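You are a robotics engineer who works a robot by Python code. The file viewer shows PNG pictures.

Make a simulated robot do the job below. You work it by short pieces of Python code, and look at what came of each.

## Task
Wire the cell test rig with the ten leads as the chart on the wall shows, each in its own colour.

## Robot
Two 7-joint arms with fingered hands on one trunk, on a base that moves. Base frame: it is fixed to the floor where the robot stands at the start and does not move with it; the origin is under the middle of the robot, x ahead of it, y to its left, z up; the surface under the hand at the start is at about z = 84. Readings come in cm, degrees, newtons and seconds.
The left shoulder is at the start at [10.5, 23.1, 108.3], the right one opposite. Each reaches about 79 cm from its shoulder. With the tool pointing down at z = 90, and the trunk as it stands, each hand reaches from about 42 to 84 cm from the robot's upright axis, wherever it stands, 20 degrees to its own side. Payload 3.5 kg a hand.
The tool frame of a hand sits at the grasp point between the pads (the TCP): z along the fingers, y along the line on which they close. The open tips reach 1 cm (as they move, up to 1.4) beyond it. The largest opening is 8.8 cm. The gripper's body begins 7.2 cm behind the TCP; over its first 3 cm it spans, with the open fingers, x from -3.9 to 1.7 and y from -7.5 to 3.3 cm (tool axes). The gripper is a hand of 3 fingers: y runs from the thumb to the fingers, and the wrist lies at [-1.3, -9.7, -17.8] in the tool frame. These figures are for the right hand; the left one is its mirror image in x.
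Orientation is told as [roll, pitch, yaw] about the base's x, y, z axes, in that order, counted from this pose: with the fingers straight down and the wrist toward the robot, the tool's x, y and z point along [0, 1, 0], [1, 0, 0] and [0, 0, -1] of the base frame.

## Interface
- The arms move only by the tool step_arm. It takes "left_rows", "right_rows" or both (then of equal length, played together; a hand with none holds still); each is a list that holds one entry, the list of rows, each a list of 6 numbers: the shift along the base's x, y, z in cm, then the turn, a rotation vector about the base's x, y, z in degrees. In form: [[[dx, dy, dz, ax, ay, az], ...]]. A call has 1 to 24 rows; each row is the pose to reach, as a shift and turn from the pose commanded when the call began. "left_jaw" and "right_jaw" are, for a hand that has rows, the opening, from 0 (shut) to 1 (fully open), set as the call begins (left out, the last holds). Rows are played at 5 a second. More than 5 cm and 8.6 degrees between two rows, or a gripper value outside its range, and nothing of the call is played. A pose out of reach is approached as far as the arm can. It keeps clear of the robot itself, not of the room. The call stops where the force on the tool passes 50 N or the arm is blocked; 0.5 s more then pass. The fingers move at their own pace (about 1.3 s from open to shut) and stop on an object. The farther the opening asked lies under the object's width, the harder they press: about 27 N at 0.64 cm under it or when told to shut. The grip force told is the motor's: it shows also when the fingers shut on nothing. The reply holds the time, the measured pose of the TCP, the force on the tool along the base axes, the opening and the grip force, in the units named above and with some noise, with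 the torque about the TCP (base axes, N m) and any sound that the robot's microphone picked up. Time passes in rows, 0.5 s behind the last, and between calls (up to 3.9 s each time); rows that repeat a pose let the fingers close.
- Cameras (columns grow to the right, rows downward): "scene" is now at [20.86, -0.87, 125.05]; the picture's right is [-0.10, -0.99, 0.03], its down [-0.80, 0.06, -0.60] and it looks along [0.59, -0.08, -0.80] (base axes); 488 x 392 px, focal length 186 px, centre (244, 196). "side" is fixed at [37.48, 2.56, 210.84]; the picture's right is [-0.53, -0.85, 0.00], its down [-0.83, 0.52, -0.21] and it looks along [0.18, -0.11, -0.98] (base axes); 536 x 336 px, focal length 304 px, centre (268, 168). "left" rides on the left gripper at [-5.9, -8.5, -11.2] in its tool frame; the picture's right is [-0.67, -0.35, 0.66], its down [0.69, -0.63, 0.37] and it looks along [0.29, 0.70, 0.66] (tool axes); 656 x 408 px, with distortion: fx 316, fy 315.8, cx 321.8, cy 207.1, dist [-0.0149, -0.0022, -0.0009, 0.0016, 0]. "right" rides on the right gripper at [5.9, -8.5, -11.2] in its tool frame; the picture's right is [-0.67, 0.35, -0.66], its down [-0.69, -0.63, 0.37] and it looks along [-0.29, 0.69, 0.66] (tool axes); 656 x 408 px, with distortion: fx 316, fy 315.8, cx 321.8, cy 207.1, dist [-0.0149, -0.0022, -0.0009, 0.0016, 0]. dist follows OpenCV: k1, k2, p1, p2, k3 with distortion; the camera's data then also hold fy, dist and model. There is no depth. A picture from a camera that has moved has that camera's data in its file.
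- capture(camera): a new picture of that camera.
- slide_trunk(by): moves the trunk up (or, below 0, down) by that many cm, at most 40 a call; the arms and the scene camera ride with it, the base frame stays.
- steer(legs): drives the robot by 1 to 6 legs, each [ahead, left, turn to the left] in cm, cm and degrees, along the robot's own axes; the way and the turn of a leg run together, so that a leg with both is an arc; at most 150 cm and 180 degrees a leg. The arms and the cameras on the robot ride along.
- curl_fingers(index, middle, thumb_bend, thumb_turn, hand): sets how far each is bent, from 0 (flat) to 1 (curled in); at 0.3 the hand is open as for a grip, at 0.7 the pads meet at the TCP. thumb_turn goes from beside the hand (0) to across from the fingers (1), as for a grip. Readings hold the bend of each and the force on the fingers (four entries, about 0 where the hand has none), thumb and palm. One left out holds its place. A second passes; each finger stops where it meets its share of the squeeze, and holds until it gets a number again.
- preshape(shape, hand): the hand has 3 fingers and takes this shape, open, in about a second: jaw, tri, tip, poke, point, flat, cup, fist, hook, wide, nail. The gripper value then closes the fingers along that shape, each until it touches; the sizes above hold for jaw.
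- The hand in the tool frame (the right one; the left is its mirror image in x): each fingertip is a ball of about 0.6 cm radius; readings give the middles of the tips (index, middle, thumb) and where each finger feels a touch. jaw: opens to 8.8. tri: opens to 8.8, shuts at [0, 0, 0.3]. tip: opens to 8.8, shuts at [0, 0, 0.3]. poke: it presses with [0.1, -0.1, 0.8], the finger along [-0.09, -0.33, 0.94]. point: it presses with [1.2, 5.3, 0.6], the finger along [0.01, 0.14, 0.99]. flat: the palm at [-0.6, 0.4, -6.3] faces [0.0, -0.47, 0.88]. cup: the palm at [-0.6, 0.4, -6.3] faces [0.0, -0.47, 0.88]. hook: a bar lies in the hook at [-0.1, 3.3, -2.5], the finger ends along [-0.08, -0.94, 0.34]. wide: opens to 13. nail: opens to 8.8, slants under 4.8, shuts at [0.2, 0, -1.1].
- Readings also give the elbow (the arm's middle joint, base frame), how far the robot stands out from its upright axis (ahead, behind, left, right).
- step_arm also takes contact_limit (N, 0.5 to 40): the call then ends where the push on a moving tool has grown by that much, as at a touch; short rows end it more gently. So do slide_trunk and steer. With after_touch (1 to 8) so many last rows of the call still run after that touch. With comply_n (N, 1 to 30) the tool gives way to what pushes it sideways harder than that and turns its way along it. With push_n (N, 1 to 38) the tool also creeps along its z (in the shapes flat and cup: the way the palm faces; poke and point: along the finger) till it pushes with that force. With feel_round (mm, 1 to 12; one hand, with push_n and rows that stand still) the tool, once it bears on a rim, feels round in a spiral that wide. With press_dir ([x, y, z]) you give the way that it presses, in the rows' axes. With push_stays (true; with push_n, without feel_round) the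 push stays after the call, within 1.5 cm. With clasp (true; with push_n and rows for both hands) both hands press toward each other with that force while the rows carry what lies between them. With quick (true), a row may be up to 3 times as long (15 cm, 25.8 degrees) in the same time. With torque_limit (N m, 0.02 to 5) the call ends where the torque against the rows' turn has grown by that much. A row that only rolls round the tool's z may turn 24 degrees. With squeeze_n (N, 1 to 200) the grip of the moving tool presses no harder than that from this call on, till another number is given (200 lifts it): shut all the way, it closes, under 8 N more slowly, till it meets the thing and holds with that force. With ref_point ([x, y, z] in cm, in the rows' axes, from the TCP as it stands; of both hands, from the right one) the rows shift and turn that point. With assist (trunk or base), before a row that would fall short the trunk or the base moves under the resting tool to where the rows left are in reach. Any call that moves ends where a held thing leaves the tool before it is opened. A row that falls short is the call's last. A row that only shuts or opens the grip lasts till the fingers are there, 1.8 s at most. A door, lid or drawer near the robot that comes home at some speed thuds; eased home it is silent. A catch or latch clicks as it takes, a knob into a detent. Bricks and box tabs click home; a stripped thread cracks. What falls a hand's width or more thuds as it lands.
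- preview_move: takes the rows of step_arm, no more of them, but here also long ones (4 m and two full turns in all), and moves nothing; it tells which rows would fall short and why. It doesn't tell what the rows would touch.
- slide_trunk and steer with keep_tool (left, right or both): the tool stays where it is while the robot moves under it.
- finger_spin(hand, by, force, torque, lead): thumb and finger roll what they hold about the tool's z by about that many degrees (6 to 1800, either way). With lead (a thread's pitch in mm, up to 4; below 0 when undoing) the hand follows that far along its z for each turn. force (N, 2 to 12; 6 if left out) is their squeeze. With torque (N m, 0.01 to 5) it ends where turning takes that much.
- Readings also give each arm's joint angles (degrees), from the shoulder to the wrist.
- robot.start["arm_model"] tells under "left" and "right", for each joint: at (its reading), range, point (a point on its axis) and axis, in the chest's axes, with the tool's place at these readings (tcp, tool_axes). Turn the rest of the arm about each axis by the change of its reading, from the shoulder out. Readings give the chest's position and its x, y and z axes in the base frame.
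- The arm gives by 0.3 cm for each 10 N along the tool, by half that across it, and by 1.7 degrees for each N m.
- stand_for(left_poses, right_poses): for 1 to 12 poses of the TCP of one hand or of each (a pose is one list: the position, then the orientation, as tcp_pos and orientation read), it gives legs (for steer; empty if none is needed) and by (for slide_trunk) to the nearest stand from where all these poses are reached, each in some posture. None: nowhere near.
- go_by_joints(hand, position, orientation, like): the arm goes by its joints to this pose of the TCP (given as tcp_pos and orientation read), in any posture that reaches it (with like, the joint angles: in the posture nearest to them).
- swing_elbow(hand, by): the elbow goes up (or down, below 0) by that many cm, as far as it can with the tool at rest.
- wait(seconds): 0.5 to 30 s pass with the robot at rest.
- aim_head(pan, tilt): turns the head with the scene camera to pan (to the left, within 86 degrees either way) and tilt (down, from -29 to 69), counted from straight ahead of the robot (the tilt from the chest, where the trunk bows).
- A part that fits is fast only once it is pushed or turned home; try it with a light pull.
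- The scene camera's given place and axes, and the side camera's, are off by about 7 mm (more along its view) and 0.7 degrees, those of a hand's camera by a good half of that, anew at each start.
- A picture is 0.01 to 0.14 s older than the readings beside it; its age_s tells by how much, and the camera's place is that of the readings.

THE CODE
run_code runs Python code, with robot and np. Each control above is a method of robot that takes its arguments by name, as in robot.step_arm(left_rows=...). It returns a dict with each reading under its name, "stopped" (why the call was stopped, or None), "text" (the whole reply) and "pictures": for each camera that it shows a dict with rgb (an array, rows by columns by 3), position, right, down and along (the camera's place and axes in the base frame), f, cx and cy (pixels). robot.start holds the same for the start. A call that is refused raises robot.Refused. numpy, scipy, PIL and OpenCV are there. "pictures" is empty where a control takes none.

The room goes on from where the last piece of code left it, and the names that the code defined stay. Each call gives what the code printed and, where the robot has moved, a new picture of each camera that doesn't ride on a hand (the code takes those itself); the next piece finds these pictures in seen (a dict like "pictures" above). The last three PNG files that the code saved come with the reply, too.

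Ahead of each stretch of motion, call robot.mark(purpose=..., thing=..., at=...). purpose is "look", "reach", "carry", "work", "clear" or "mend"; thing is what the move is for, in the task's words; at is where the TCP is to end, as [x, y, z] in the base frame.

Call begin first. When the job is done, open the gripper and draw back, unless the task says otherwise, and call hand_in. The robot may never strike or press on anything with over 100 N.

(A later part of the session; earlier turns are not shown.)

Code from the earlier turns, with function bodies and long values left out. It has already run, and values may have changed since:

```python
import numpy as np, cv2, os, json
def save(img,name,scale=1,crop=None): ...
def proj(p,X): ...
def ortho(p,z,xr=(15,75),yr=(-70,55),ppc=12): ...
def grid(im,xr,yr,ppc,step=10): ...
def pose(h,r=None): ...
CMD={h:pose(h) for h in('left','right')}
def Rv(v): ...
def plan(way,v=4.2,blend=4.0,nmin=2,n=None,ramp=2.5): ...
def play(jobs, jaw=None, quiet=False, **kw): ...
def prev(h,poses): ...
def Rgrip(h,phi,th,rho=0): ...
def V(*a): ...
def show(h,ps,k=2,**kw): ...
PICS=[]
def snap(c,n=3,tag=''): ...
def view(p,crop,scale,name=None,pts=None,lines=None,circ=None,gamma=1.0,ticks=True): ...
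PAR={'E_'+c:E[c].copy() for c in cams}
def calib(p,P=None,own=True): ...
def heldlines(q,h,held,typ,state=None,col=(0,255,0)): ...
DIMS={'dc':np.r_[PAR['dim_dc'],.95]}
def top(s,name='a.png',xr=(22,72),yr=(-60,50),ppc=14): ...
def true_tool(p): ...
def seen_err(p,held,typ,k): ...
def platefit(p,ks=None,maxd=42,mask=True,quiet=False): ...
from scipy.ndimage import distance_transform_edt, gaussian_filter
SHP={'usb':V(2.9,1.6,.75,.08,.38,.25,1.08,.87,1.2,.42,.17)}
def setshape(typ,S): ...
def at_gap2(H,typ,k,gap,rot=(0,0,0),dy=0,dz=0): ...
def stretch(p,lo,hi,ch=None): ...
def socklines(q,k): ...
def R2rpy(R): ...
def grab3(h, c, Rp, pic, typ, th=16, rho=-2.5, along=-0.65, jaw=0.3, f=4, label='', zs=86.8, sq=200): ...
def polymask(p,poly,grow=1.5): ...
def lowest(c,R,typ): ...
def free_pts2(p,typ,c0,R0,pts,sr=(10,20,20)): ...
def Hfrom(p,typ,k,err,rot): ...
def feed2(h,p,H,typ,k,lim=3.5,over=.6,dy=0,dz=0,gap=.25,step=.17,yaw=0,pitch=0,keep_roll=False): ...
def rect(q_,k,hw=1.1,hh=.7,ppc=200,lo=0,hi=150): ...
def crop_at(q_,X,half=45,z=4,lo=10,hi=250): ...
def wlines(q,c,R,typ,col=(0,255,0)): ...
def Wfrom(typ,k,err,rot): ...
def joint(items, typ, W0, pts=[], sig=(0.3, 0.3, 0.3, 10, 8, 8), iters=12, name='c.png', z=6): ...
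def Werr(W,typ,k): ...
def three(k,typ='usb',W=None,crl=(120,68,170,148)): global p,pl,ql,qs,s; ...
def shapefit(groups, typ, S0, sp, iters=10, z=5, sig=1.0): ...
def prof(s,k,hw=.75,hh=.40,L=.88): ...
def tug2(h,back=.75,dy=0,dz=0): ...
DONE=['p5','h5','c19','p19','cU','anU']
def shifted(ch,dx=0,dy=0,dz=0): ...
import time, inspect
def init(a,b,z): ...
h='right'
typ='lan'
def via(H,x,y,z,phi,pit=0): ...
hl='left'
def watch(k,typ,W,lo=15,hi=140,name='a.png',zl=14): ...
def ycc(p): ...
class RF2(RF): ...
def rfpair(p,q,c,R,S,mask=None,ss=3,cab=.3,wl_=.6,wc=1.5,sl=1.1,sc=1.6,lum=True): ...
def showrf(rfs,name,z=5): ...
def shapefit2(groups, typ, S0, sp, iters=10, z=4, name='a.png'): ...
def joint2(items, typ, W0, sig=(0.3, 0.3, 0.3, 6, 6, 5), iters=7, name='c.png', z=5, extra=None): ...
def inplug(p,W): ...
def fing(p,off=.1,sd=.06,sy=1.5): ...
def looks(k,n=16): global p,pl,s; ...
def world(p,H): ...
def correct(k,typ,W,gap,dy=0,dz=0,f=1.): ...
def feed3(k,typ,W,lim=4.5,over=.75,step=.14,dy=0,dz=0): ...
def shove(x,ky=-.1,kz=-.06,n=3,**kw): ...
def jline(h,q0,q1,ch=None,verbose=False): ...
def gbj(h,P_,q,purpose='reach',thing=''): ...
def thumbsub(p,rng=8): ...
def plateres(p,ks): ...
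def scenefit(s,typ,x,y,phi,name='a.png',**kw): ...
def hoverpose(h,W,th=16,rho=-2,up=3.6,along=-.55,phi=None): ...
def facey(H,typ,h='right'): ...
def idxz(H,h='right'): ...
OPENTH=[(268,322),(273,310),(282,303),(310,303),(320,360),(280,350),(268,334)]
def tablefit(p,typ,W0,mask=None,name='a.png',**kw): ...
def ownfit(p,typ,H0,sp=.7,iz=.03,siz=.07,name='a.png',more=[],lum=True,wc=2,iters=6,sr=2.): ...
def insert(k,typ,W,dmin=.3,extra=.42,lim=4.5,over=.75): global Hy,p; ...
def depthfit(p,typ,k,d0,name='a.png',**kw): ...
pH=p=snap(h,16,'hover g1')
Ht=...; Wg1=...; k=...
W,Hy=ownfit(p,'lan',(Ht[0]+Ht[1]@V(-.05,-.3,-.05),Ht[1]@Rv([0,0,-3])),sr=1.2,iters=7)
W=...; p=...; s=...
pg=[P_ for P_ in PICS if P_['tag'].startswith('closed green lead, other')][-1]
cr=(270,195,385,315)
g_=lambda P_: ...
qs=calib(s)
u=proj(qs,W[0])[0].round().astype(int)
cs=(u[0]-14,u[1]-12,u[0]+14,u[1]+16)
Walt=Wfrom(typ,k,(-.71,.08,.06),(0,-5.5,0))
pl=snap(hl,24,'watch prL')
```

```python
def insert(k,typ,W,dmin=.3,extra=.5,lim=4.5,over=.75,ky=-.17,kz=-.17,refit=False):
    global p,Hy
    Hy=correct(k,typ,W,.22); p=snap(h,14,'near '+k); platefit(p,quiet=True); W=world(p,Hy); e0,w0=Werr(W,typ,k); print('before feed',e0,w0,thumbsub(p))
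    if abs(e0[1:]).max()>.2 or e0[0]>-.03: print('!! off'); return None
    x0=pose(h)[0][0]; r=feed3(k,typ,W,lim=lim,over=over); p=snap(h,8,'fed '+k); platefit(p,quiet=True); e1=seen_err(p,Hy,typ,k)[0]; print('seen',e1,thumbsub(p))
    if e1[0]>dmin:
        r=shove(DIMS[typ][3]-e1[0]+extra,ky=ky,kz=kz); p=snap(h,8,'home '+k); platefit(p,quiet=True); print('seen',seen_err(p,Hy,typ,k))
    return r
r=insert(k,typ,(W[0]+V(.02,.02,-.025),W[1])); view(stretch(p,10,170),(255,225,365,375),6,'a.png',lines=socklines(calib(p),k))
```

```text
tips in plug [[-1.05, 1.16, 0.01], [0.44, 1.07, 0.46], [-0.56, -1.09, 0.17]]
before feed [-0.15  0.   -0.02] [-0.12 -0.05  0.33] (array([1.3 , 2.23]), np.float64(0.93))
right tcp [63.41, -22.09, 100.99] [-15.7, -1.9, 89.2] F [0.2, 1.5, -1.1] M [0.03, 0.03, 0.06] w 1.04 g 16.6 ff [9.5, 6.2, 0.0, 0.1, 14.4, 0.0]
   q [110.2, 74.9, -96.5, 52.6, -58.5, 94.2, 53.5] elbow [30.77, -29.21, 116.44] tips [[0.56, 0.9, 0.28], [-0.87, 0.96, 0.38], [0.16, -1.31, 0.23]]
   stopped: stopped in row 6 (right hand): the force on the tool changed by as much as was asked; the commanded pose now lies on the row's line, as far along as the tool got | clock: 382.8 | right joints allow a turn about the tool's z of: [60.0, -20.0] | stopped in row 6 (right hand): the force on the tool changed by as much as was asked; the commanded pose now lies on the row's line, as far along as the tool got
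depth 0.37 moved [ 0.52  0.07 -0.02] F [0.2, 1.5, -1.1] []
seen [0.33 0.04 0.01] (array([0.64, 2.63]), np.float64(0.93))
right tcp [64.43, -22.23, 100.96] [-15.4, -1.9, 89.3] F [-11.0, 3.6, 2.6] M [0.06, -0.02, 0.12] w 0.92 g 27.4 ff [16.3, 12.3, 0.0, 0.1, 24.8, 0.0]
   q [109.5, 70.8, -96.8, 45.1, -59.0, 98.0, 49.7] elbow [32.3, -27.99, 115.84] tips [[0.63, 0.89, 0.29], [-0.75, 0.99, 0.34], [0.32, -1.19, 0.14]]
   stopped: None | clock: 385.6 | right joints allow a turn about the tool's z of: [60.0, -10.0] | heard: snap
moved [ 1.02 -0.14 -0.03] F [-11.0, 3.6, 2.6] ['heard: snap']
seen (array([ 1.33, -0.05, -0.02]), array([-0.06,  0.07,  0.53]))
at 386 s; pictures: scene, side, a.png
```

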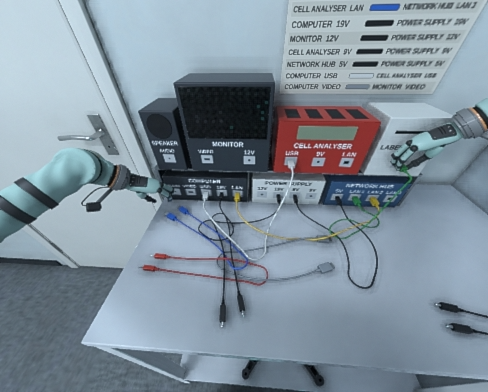

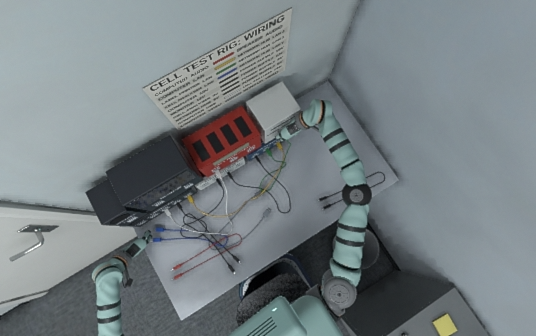

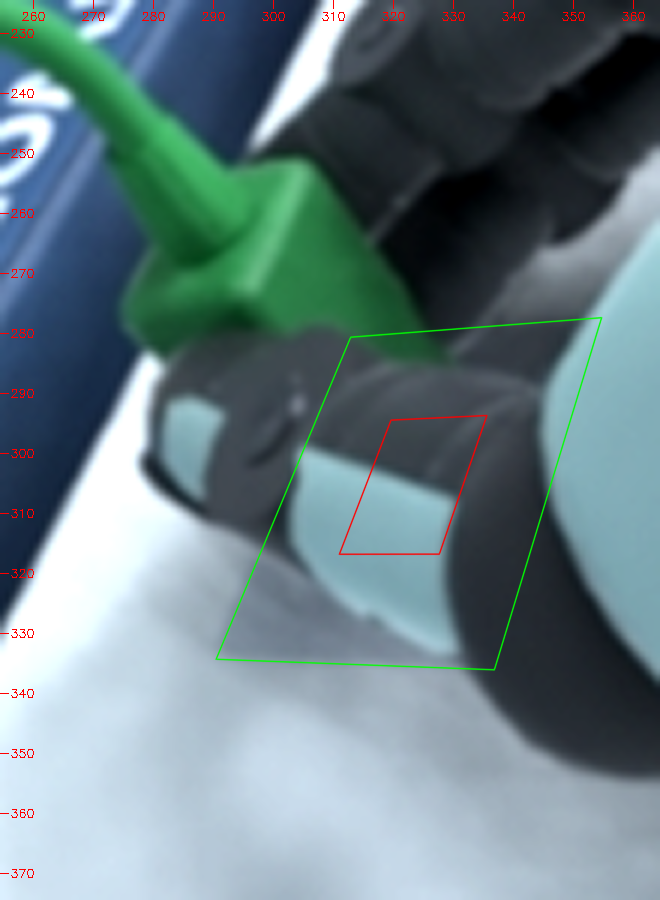

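```python
robot.mark(purpose='work',thing='light pull on the green plug in LABEL PRINTER LAN',at=[round(float(x),1) for x in CMD[h][0]-V(.5,0,0)])
r=tug2(h,.8,.17,.2); DONE.append('prL')
s=snap('scene',24,'after prL'); platefit(s,maxd=80,mask=False,quiet=True)
zoomtop_=ortho(calib(s),84.7,(29,41),(-32,-18),60); save(grid(zoomtop_,(29,41),(-32,-18),60),'a.png')
WD=(V(36.7,-24.8,84.72),Rv([0,0,83])); hov=hoverpose(h,WD,up=3.8); c=CMD[h]
way=[c,(c[0]+V(-1.8,-.3,3.5),c[1]),(V(54,-25,103.5),Rgrip(h,12,16,-2)),(V(42,-26,97),Rgrip(h,55,16,-2)),hov]
ps=[c,c]+plan(way,blend=3,v=4.45); show(h,ps,3); rr=prev(h,ps)
```

```text
pull [7.2, 0.2, 0.6] moved -0.22 []
[ 63.9 -22.1 101. ] [105.  73. -87.  49. -66.  98.  53.] 0.0 el [ 32. -29. 115.] wr [ 60. -32. 118.]
[ 62.2 -22.5 103.9] [104.  76. -78.  53. -74. 103.  56.] 0.0 el [ 30. -30. 115.] wr [ 59. -33. 121.]
[ 51.7 -25.2 102.3] [ 98.  92. -76.  72. -73. 115.  34.] 0.0 el [ 23. -35. 115.] wr [ 52. -36. 119.]
[ 45.  -25.8  98.6] [ 96.  97. -81.  82. -80. 127.   6.] 0.0 el [ 21. -36. 115.] wr [ 50. -36. 116.]
[ 39.4 -25.7  93.1] [ 93. 100. -86.  94. -90. 131. -17.] 0.0 el [ 19. -37. 115.] wr [ 48. -33. 110.]
[ 36.6 -25.4  88.9] [ 89.  99. -88. 101. -95. 128. -26.] 0.0 el [ 20. -37. 114.] wr [ 46. -30. 106.]
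16 rows; max step 4.18 8.2 8.2
every row is in reach
right fingertips at the last pose, as now bent (base frame): [[35.5, -25.8, 88.5], [35.6, -24.6, 88.8], [37.7, -25.7, 88.6]]
at 386 s; pictures: scene, side, a.png
```

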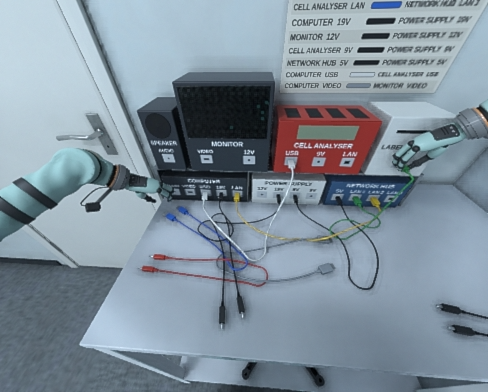

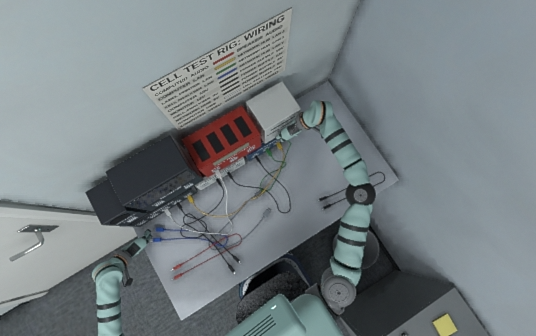

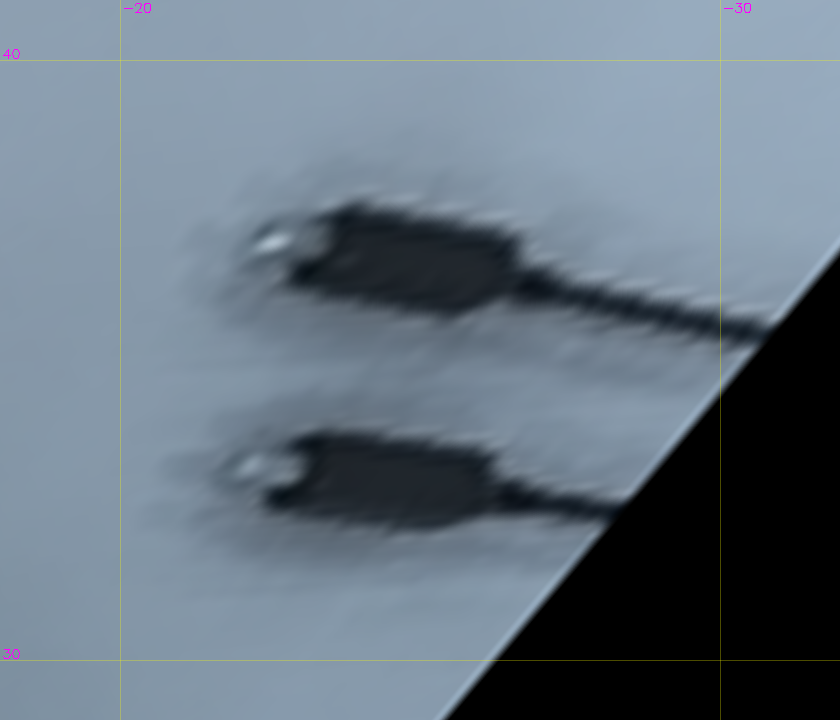

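```python
WD=(V(36.65,-24.75,84.72),Rv([0,0,80])); hov=hoverpose(h,WD,up=3.8)
way=[c,(c[0]+V(-1.8,-.3,3.5),c[1]),(V(54,-25,103.5),Rgrip(h,12,16,-2)),(V(42,-26,97),Rgrip(h,55,16,-2)),hov]
ps=[c,c]+plan(way,blend=3,v=4.45)
robot.mark(purpose='clear',thing='let go of the green plug in LABEL PRINTER LAN',at=[round(float(x),1) for x in ps[5][0]])
r=play({h:ps[:6]},jaw={h:.36},quiet=True)
robot.mark(purpose='reach',thing='black lead for 9V, first plug',at=[36.6,-25.3,85.1])
r=play({h:ps[6:]}); pH=p=snap(h,16,'hover D1')
view(stretch(p,10,220),(170,195,350,375),6,'b.png',lines=wlines(calib(p),*WD,'dc')); view(p,(0,0,656,408),2,'c.png')
```

```text
right tcp [36.39, -25.53, 88.74] [-15.9, -2.0, 169.2] F [0.0, 0.0, -0.2] M [0.03, 0.02, -0.01] w 3.24 g 0.0 ff [0.1, 0.0, 0.1, 0.0, 0.1, 0.0]
   q [107.3, 100.6, -109.3, 101.7, -88.8, 122.5, -22.5] elbow [19.09, -36.4, 115.82] tips [[0.66, 2.25, 0.34], [-0.87, 2.19, 0.46], [-0.01, -2.3, 0.23]]
   stopped: None | clock: 392.5 | right joints allow a turn about the tool's z of: [170.0, -190.0]
at 393 s; pictures: scene, side, b.png, c.png
```

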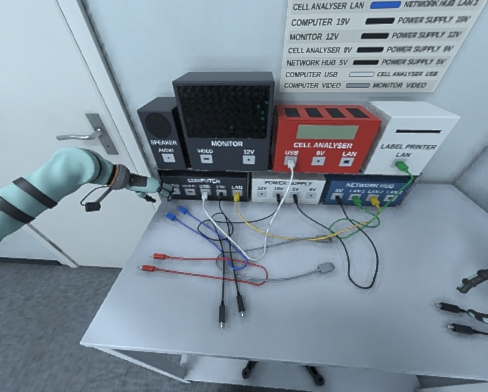

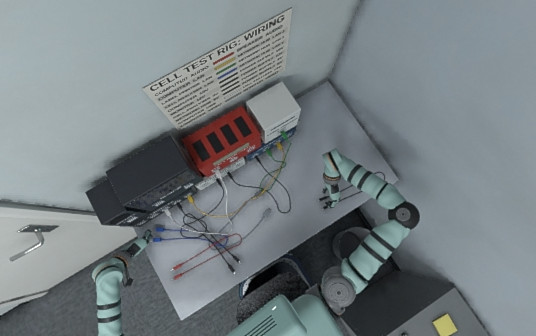

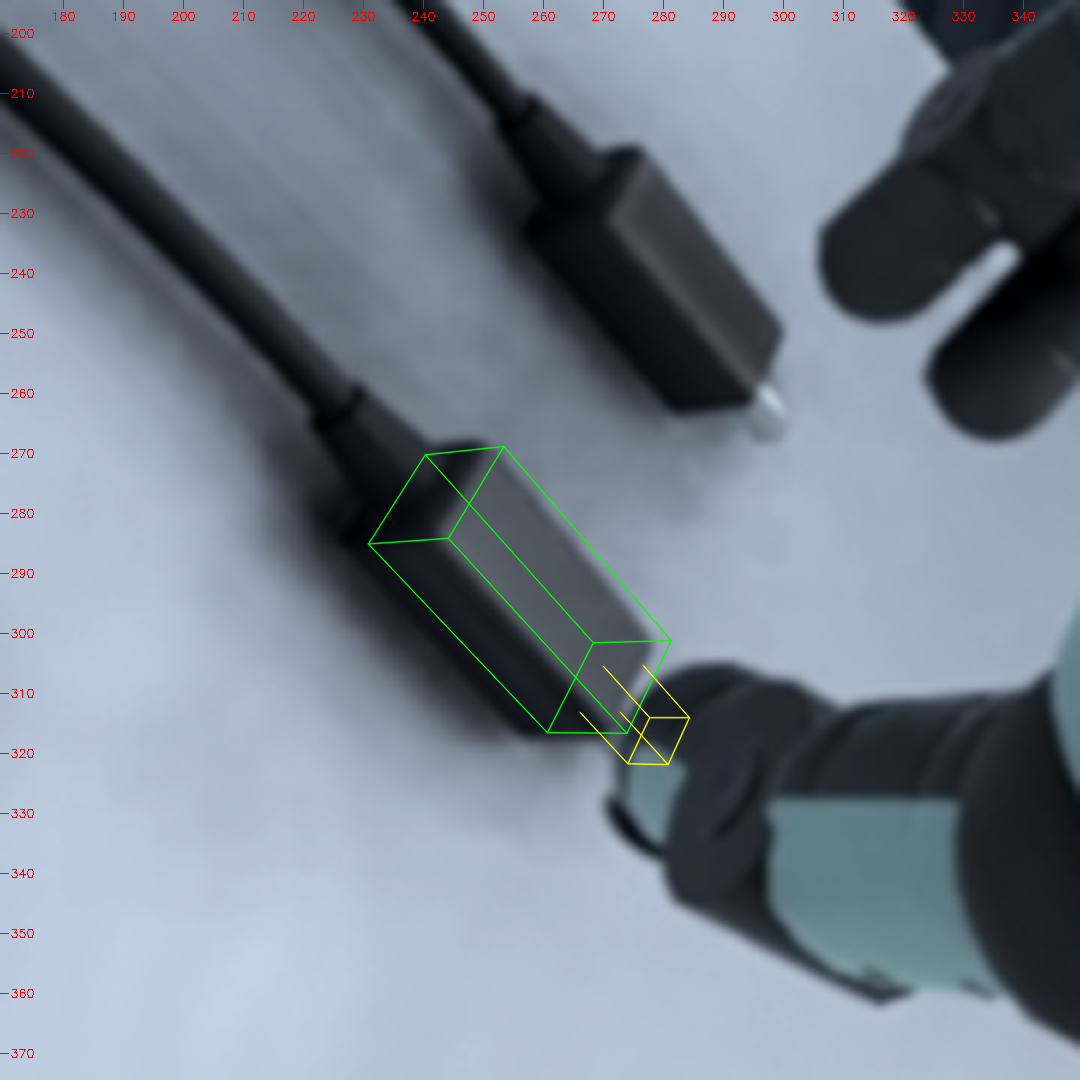

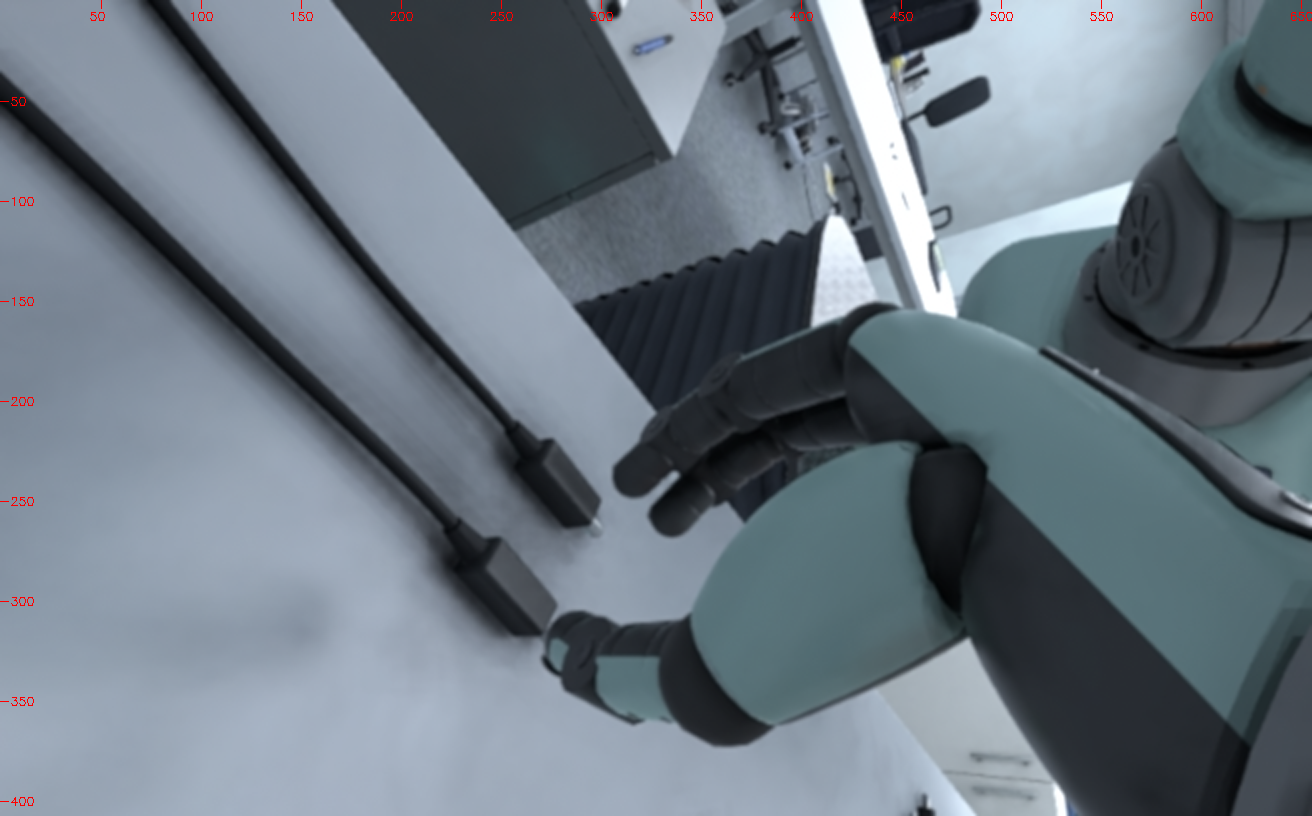

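```python
def rfpair(p,q,c,R,S,mask=None,ss=3,cab=.3,wl_=.6,wc=1.5,sl=1.0,sc=1.6,lum=True):
    Yl,Cb,Cr=ycc(p); out=[]
    if wc>0 and not NOCH[0]:
        mc=None if mask is None else distance_transform_edt(~mask)<=1.2
        a=RF2({'rgb':np.dstack([Cb,Cr,0*Cb])*wc+128},q,c,R,S,mask=mc,ss=ss,pad=13,sig=sc,cab=cab); a.dd,a.du=4.2,3.5; out.append(a)
    if lum: b=RF2({'rgb':np.dstack([Yl]*3)*(wl_ if not NOCH[0] else .8)},q,c,R,S,mask=mask,ss=ss,pad=11,sig=sl,cab=cab); b.dd,b.du=3,2.5; out.append(b)
    return out
NOCH=[True]; q=calib(p); zt=PAR['zt'][0]
i1,l1=init((246,276),(275,309),zt+1.05); i2,l2=init((273,225),(297,255),zt+1.05); print(i1,l1,i2,l2)
mk_=lambda i:(V(i[0],i[1],zt+.525),Rv([0,0,i[2]])); t0=time.time()
S,Ws=shapefit2([(mk_(i1),[(p,polymask(p,OPENTH,2))],(.3,.3,.04,1,1,5)),(mk_(i2),[(p,polymask(p,[(304,225),(330,200),(330,250),(304,248)],2))],(.3,.3,.04,1,1,5))],'dc',SHP['dc'],(.2,.1,.1,.04,.05,.04,.1,.1,.02,.02,.03),iters=8); print(time.time()-t0,[(w[0],R2rpy(w[1])) for w in Ws])
```

```text
[ 36.76 -24.97  79.53] 2.711444703723741 [ 33.19 -24.62  82.44] 2.6483582755740778
shape [2.859, 1.131, 1.147, 0.099, 0.395, 0.256, 0.994, 0.797, 0.49, 0.506, 0.189] 
 +- [0.02 0.01 0.01 0.01 0.01 0.01 0.02 0.03 0.02 0.02 0.02]
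[[-0.03 -0.03  0.02 -0.37  0.22 -0.05]
 [ 0.03 -0.01 -0.01  0.25 -0.02  0.08]] [1.9, 3.2]
71.61242985725403 [(array([ 36.78, -25.01,  84.73]), array([-0.37,  0.22, 79.47])), (array([ 33.2 , -24.59,  84.71]), array([ 0.25, -0.02, 82.52]))]
at 393 s; pictures: a.png
```

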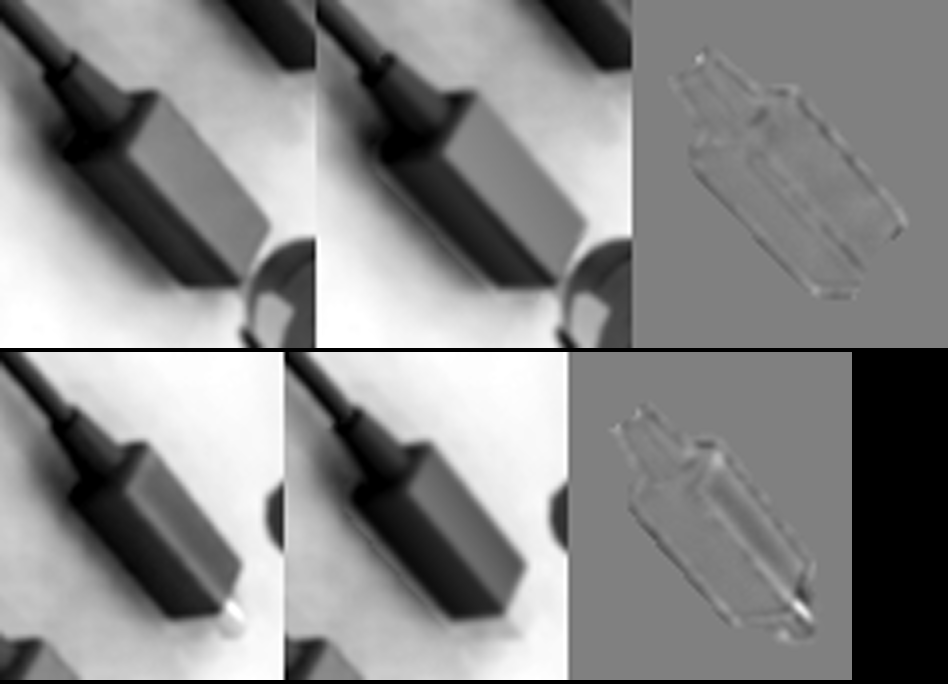

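```python
setshape('dc',(2.86,1.11,1.11,.10,.395,.256,1.0,.82,.5,.5,.19)); typ='dc'
WD=(V(36.80,-25.0,zt+.555),Rv([0,0,79.5])); WD2=(V(33.2,-24.6,zt+.555),Rv([0,0,82.5]))
p,Ht=grab3(h,*WD,pH,'dc',th=15,rho=-2.5,along=-.6,jaw=.26,label='black lead for 9V, first plug',sq=16,f=5)
print(thumbsub(p)); view(g_(p),(265,215,365,315),9,'c.png',lines=heldlines(calib(p,own=False),h,Ht,typ,p['state']))
W,Hy=ownfit(p,typ,Ht,iz=.08,sr=1.2)
```

```text
right tcp [36.62, -25.49, 85.04] [-14.9, -2.6, 169.3] F [0.3, -0.3, 0.9] M [-0.02, -0.02, 0.0] w 2.28 g 0.0 ff [0.1, 0.1, 0.0, 0.1, 1.7, 0.0]
   q [102.0, 97.3, -109.8, 100.2, -86.2, 115.0, -20.2] elbow [20.78, -36.11, 114.87] tips [[0.52, 1.71, 0.29], [-0.87, 1.65, 0.28], [-0.04, -1.77, 0.26]]
   stopped: stopped in row 9 (right hand): the force on the tool changed by as much as was asked; the commanded pose now lies on the row's line, as far along as the tool got | clock: 395.0 | right joints allow a turn about the tool's z of: [200.0, -190.0] | stopped in row 9 (right hand): the force on the tool changed by as much as was asked; the commanded pose now lies on the row's line, as far along as the tool got
tips z [84.7  85.07 84.72]
right tcp [36.71, -25.43, 85.08] [-14.9, -2.7, 169.2] F [-1.1, 0.9, 4.6] M [0.01, 0.04, -0.01] w 0.7 g 16.2 ff [14.5, 6.1, 0.0, 0.0, 15.9, 0.0]
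   q [101.9, 97.1, -109.8, 100.0, -86.1, 115.1, -20.3] elbow [20.56, -35.97, 114.96] tips [[0.65, 0.83, 0.28], [-0.86, 0.9, 0.24], [0.0, -0.99, 0.18]]
   stopped: None | clock: 397.1 | right joints allow a turn about the tool's z of: [200.0, -190.0]
tips z [84.68 85.11 84.86] [[0.75, 0.58, 0.52], [-0.95, 0.55, 0.36], [0.0, -0.7, 0.2]]
tips in plug [[-0.99, 0.86, -0.07], [0.46, 0.9, 0.36], [-0.4, -0.97, 0.11]]
(array([ 3.52, -2.24]), np.float64(0.79))
change [ 0.26 -0.11 -0.04 -0.55  0.05  1.08] +- [0.02 0.02 0.02 0.74 0.37 0.41] tip sd [0.03 0.02] rms [2.4]
tips in plug [[-1.23, 1.0, -0.02], [0.22, 1.01, 0.41], [-0.67, -0.85, 0.14]]
thumb 3.52 -2.24 0.79 face -0.698 want -0.695 idx z -0.022 rpy [-0.55  0.05 80.58]
at 397 s; pictures: scene, side, c.png, a.png
```

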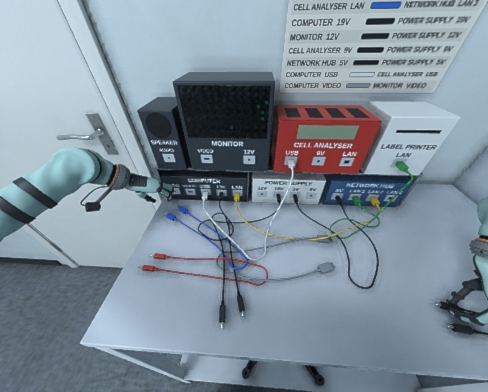

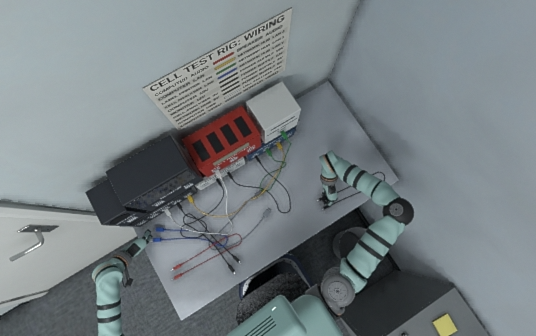

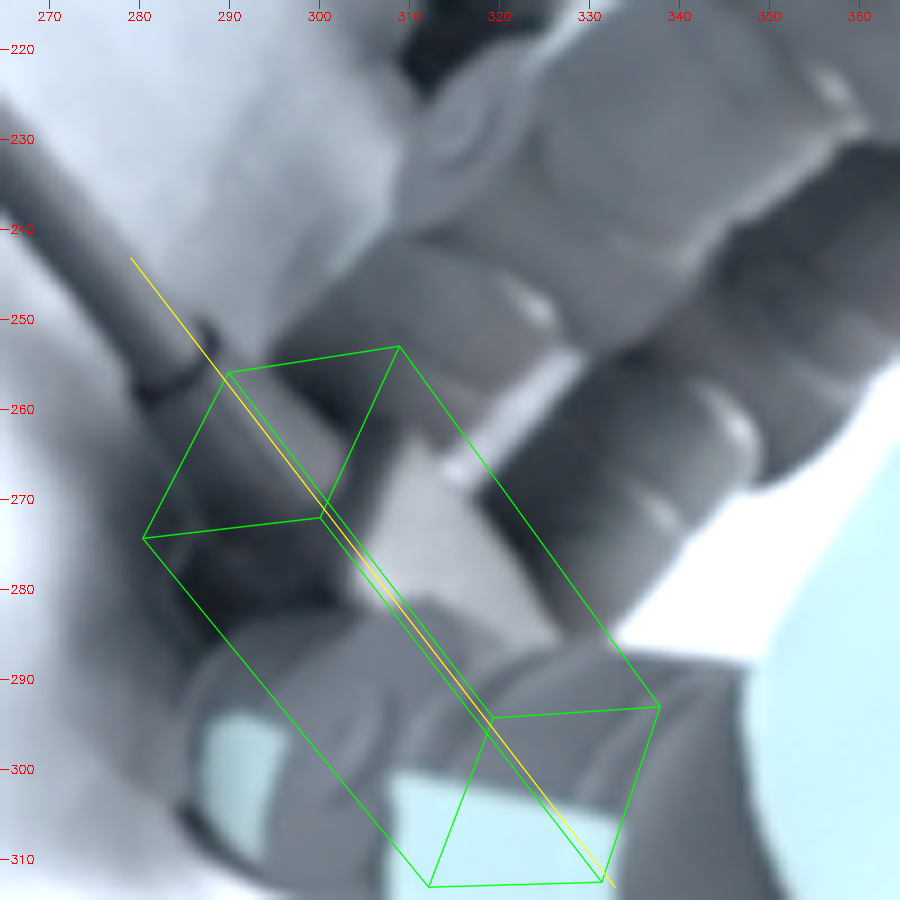

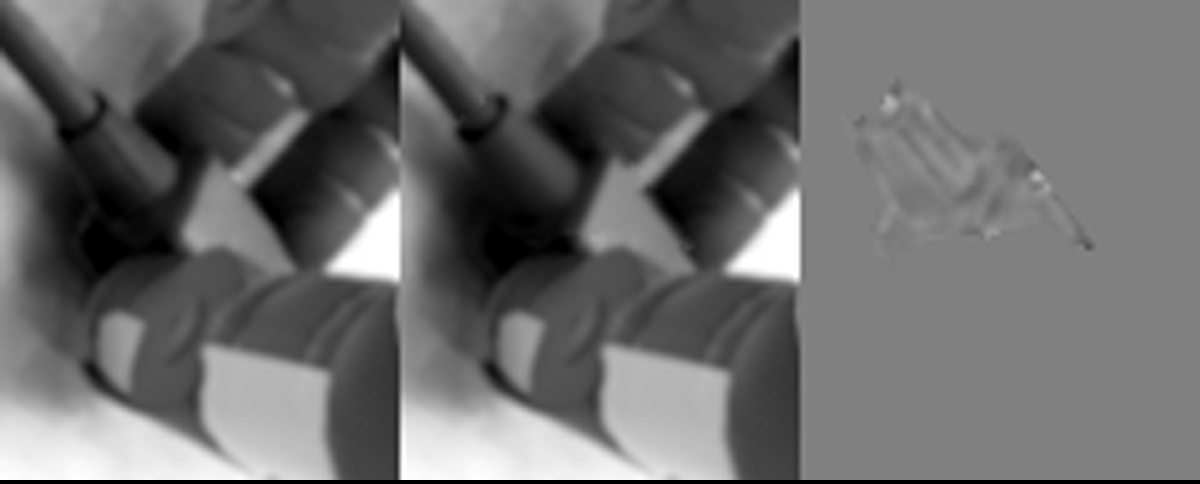

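```python
k='p9'; e=at_gap2(Hy,typ,k,.5); c0=CMD[h]
way=[c0,(c0[0]+V(0,.3,1.8),c0[1]),via(Hy,37.5,-18,90,78),via(Hy,40,-6,93,60),via(Hy,47,-1,93,30),via(Hy,55.5,-1.8,91.5,6),via(Hy,60,-2.1,88.7,0),(e[0]+V(-1.3,0,0),e[1]),e]
ps=plan(way,blend=2.5,v=4.0); show(h,ps,3); rr=prev(h,ps)
robot.mark(purpose='carry',thing='black lead to POWER SUPPLY 9V',at=[round(float(x),1) for x in e[0]])
if 'every row is in reach' in rr['text']:
    r=play({h:ps})
    p=snap(h,24,'near '+k); platefit(p); s=snap('scene',24,'near '+k); platefit(s,maxd=80,mask=False,quiet=True)
    print('rigid',seen_err(p,Hy,typ,k)); W,Hn=ownfit(p,typ,Hy,iz=.05,sr=1.2); print(Werr(W,typ,k))
    u=proj(calib(s),W[0])[0].round().astype(int); cs=(u[0]-14,u[1]-12,u[0]+14,u[1]+16)
    save(np.hstack([view(g_(p),(265,215,365,315),7,lines=wlines(calib(p),*W,typ)),view(g_(p),(265,215,365,315),7),view(stretch(s,10,170),cs,25,lines=wlines(calib(s),*W,typ)+socklines(calib(s),k))]),'b.png'); top(s,'c.png',xr=(24,68),yr=(-35,28),ppc=20)
```

```text
[ 37.1 -20.6  89.3] [ 89.  97. -85. 105. -86. 121.  -9.] 0.0 el [ 21. -36. 114.] wr [ 47. -26. 106.]
[ 38.9 -10.   92.5] [ 90.  89. -75. 112. -71. 104.  27.] 0.0 el [ 24. -35. 113.] wr [ 47. -18. 109.]
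[42.9 -3.9 93.4] [ 88.  83. -69. 112. -66.  85.  58.] 0.0 el [ 27. -34. 112.] wr [ 48. -14. 110.]
[48.6 -1.4 93. ] [ 87.  78. -67. 108. -69.  70.  84.] 0.0 el [ 29. -32. 111.] wr [ 50. -13. 110.]
[56.6 -1.8 90.7] [ 88.  72. -71.  97. -76.  59. 102.] 0.0 el [ 31. -31. 109.] wr [ 54. -13. 108.]
[62.8 -2.  88.4] [ 89.  62. -72.  79. -75.  61.  95.] 0.0 el [ 35. -27. 108.] wr [ 59. -13. 105.]
18 rows; max step 3.84 7.26 7.26
every row is in reach
right fingertips at the last pose, as now bent (base frame): [[62.2, -1.2, 87.8], [63.6, -1.2, 88.2], [62.7, -3.1, 88.0]]
right tcp [62.74, -1.98, 88.26] [-14.7, -3.2, 88.5] F [0.2, 0.1, 0.6] M [-0.02, 0.0, 0.01] w 0.54 g 11.0 ff [6.1, 4.4, 0.2, 0.0, 10.5, 0.0]
   q [103.3, 64.5, -96.5, 81.1, -52.8, 49.8, 88.8] elbow [34.49, -26.18, 112.8] tips [[0.45, 0.81, 0.42], [-0.97, 0.91, 0.35], [-0.11, -1.14, 0.23]]
   stopped: None | clock: 401.7 | right joints allow a turn about the tool's z of: [30.0, -360.0]
true-reading [-0.01  0.    0.01] rot [-0.   -0.12 -0.17] {'monV': (20, 0.25), 'mon12': (20, 0.32), 'anU': (18, 0.34), 'c19': (14, 0.3), 'cL': (17, 0.35), 'p12': (15, 0.11), 'p9': (6, 0.11)}
rigid (array([-0.59, -0.01, -0.16]), array([-0.21,  0.2 ,  0.01]))
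change [ 0.01 -0.08  0.01 -0.62  0.7   1.12] +- [0.01 0.01 0.01 0.62 0.29 0.33] tip sd [0.02 0.02] rms [3.5]
tips in plug [[-0.99, 1.07, -0.11], [0.36, 1.09, 0.34], [-0.59, -0.91, 0.09]]
thumb 4.08 -0.23 0.93 face -0.79 want -0.8 idx z -0.033 rpy [-0.82  0.91  1.12]
(array([-0.58, -0.05, -0.17]), array([-0.83,  0.9 ,  1.13]))
at 402 s; pictures: scene, side, a.png, c.png
```

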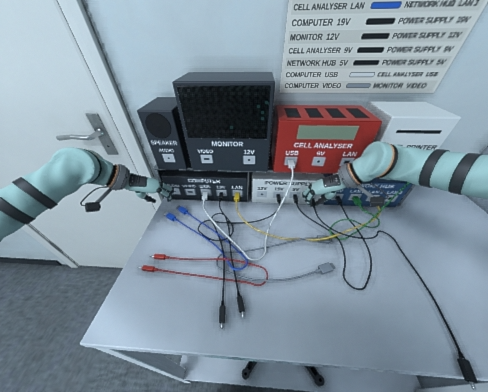

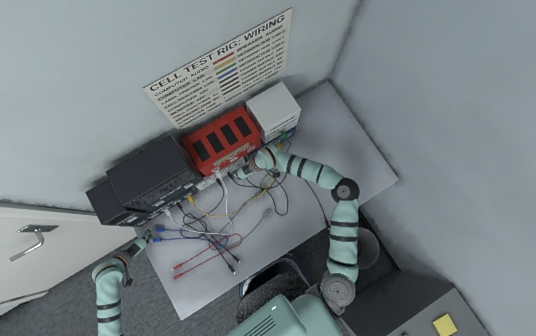

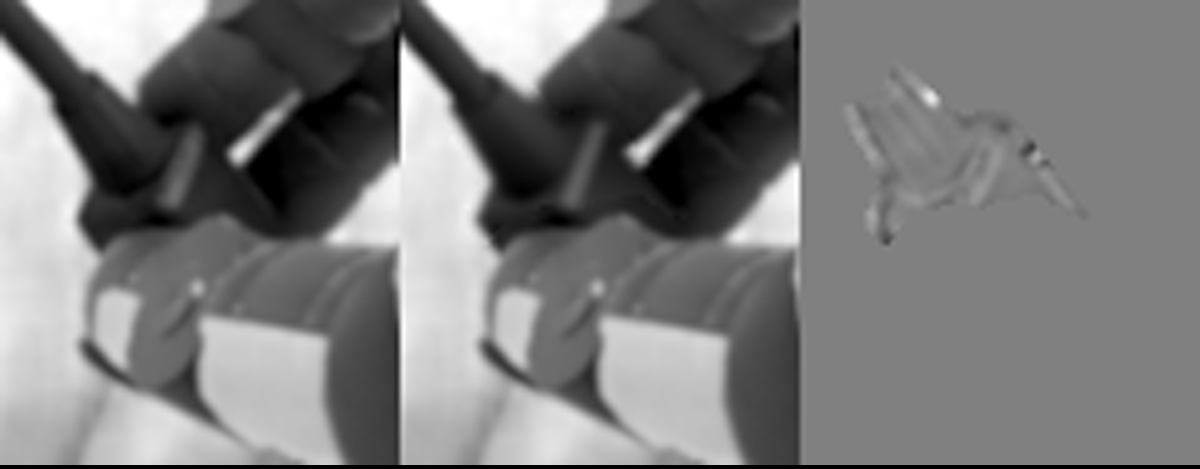

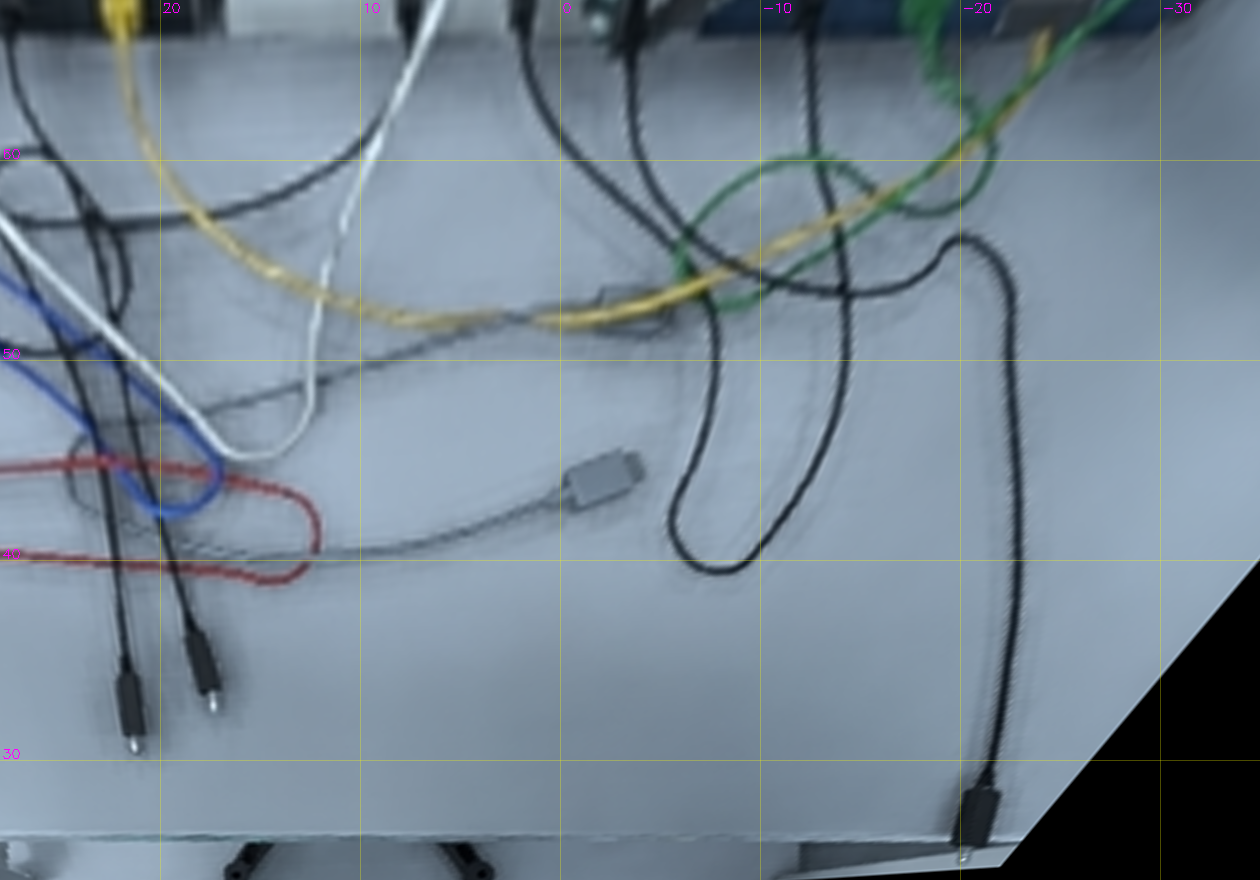

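```python
r=insert(k,typ,W,dmin=.22,extra=.5,over=.6); view(g_(p),(255,225,365,375),6,'a.png',lines=socklines(calib(p),k))
```

```text
tips in plug [[-0.99, 1.07, -0.11], [0.36, 1.09, 0.34], [-0.59, -0.91, 0.09]]
before feed [-0.32 -0.04  0.04] [ 0.03 -0.15 -0.07] (array([ 4.4 , -0.31]), np.float64(0.91))
right tcp [63.41, -1.86, 88.34] [-15.9, -4.0, 87.6] F [-2.3, 1.3, 0.3] M [-0.02, -0.01, 0.0] w 0.61 g 16.0 ff [9.9, 6.6, 0.1, 0.1, 15.3, 0.0]
   q [102.7, 64.3, -95.8, 80.6, -52.3, 48.0, 89.4] elbow [34.85, -26.06, 112.52] tips [[0.39, 0.85, 0.33], [-0.96, 0.87, 0.33], [-0.07, -1.02, 0.2]]
   stopped: stopped in row 6 (right hand): the force on the tool changed by as much as was asked; the commanded pose now lies on the row's line, as far along as the tool got | clock: 404.4 | right joints allow a turn about the tool's z of: [30.0, -360.0] | stopped in row 6 (right hand): the force on the tool changed by as much as was asked; the commanded pose now lies on the row's line, as far along as the tool got
depth 0.14 moved [ 0.46  0.12 -0.14] F [-2.3, 1.3, 0.3] []
seen [ 0.05  0.07 -0.06] (array([ 3.83, -3.68]), np.float64(0.93))
at 404 s; pictures: scene, side, a.png
```

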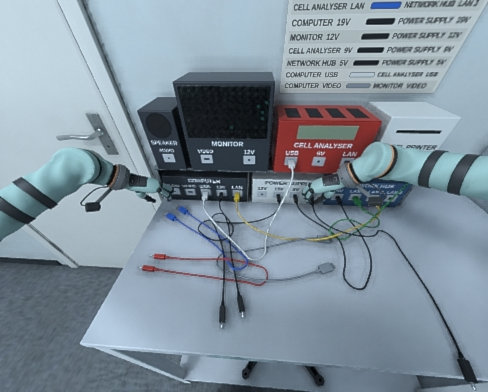

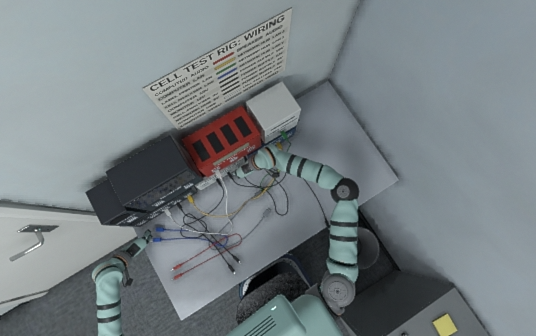

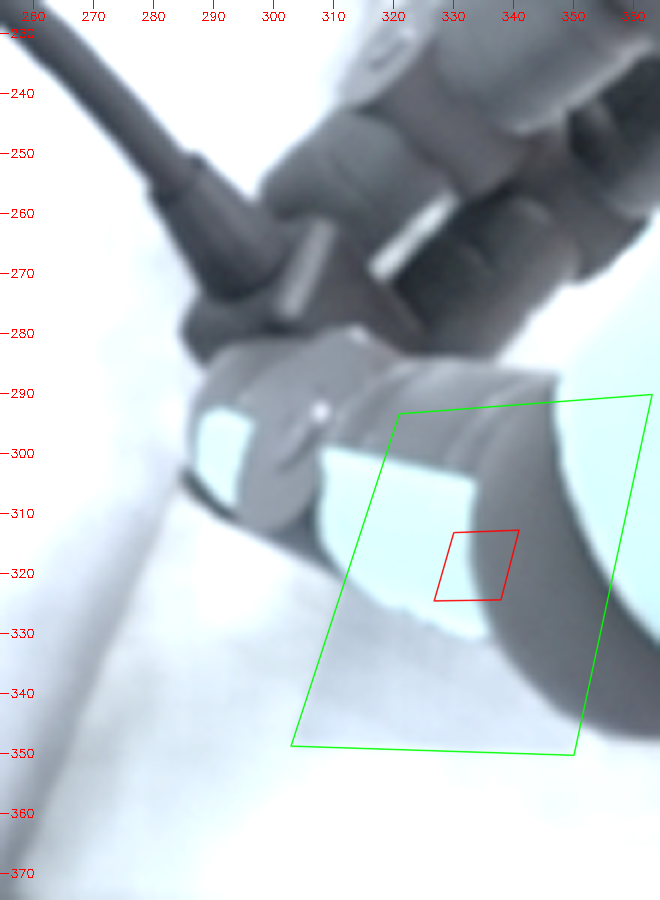

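```python
p=snap(h,24,'fed p9'); platefit(p); plateres(p,['p9','p12','cL','anU','mon12','an9']); s=snap('scene',30,'fed p9'); platefit(s,maxd=80,mask=False,quiet=True); plateres(s,['p9','p5','p19','h5'])
W,Hn=ownfit(p,typ,(Hy[0]+V(0,.1,0),Hy[1]),iz=.03,sr=1.2,sp=1.5); print(Werr(W,typ,k),thumbsub(p))
u=proj(calib(s),W[0])[0].round().astype(int); cs=(u[0]-12,u[1]-10,u[0]+12,u[1]+14)
save(np.hstack([view(stretch(s,10,170),cs,25,lines=wlines(calib(s),*W,typ)+socklines(calib(s),k)),view(stretch(s,10,170),cs,25)]),'b.png')
pb=[P_ for P_ in PICS if P_['tag']=='near p9' and P_['cam']=='right'][-1]
save(np.hstack([view(g_(pb),(270,215,370,335),7),view(g_(p),(270,215,370,335),7)]),'c.png')
```

```text
true-reading [-0.05  0.05 -0.01] rot [ 0.01 -0.1   0.03] {'monV': (20, 0.28), 'mon12': (20, 0.3), 'anU': (18, 0.48), 'c19': (13, 0.29), 'cL': (17, 0.33), 'p12': (18, 0.12), 'p19': (1, 1.31), 'p9': (5, 0.08)}
right 239 (left,right,top,bottom) {'p9': [None, 0.01, None, -0.0], 'p12': [0.01, 0.02, 0.01, -0.02], 'cL': [None, -0.09, 0.03, -0.06], 'anU': [None, -0.02, 0.02, -0.02], 'mon12': [0.06, -0.05, 0.01, -0.03], 'an9': [-0.01, None, None, None]}
scene 240 (left,right,top,bottom) {'p9': [-0.08, None, 0.11, 0.32], 'p5': [None, None, -0.0, -0.06], 'p19': [0.06, -0.38, 0.71, -0.05], 'h5': [0.36, -0.08, -0.03, -0.13]}
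change [ 0.01  0.04 -0.04  0.25 -0.64 -0.48] +- [0.01 0.01 0.01 0.61 0.32 0.38] tip sd [0.02 0.02] rms [3.0]
tips in plug [[-0.98, 0.95, 0.03], [0.32, 0.91, 0.38], [-0.63, -0.94, 0.16]]
thumb 3.83 -3.68 0.93 face -0.64 want -0.62 idx z 0.007 rpy [ 0.3  -0.83 -0.43]
(array([ 0.06,  0.2 , -0.07]), array([ 0.3 , -0.84, -0.43])) (array([ 3.83, -3.68]), np.float64(0.93))
at 404 s; pictures: a.png, b.png, c.png
```

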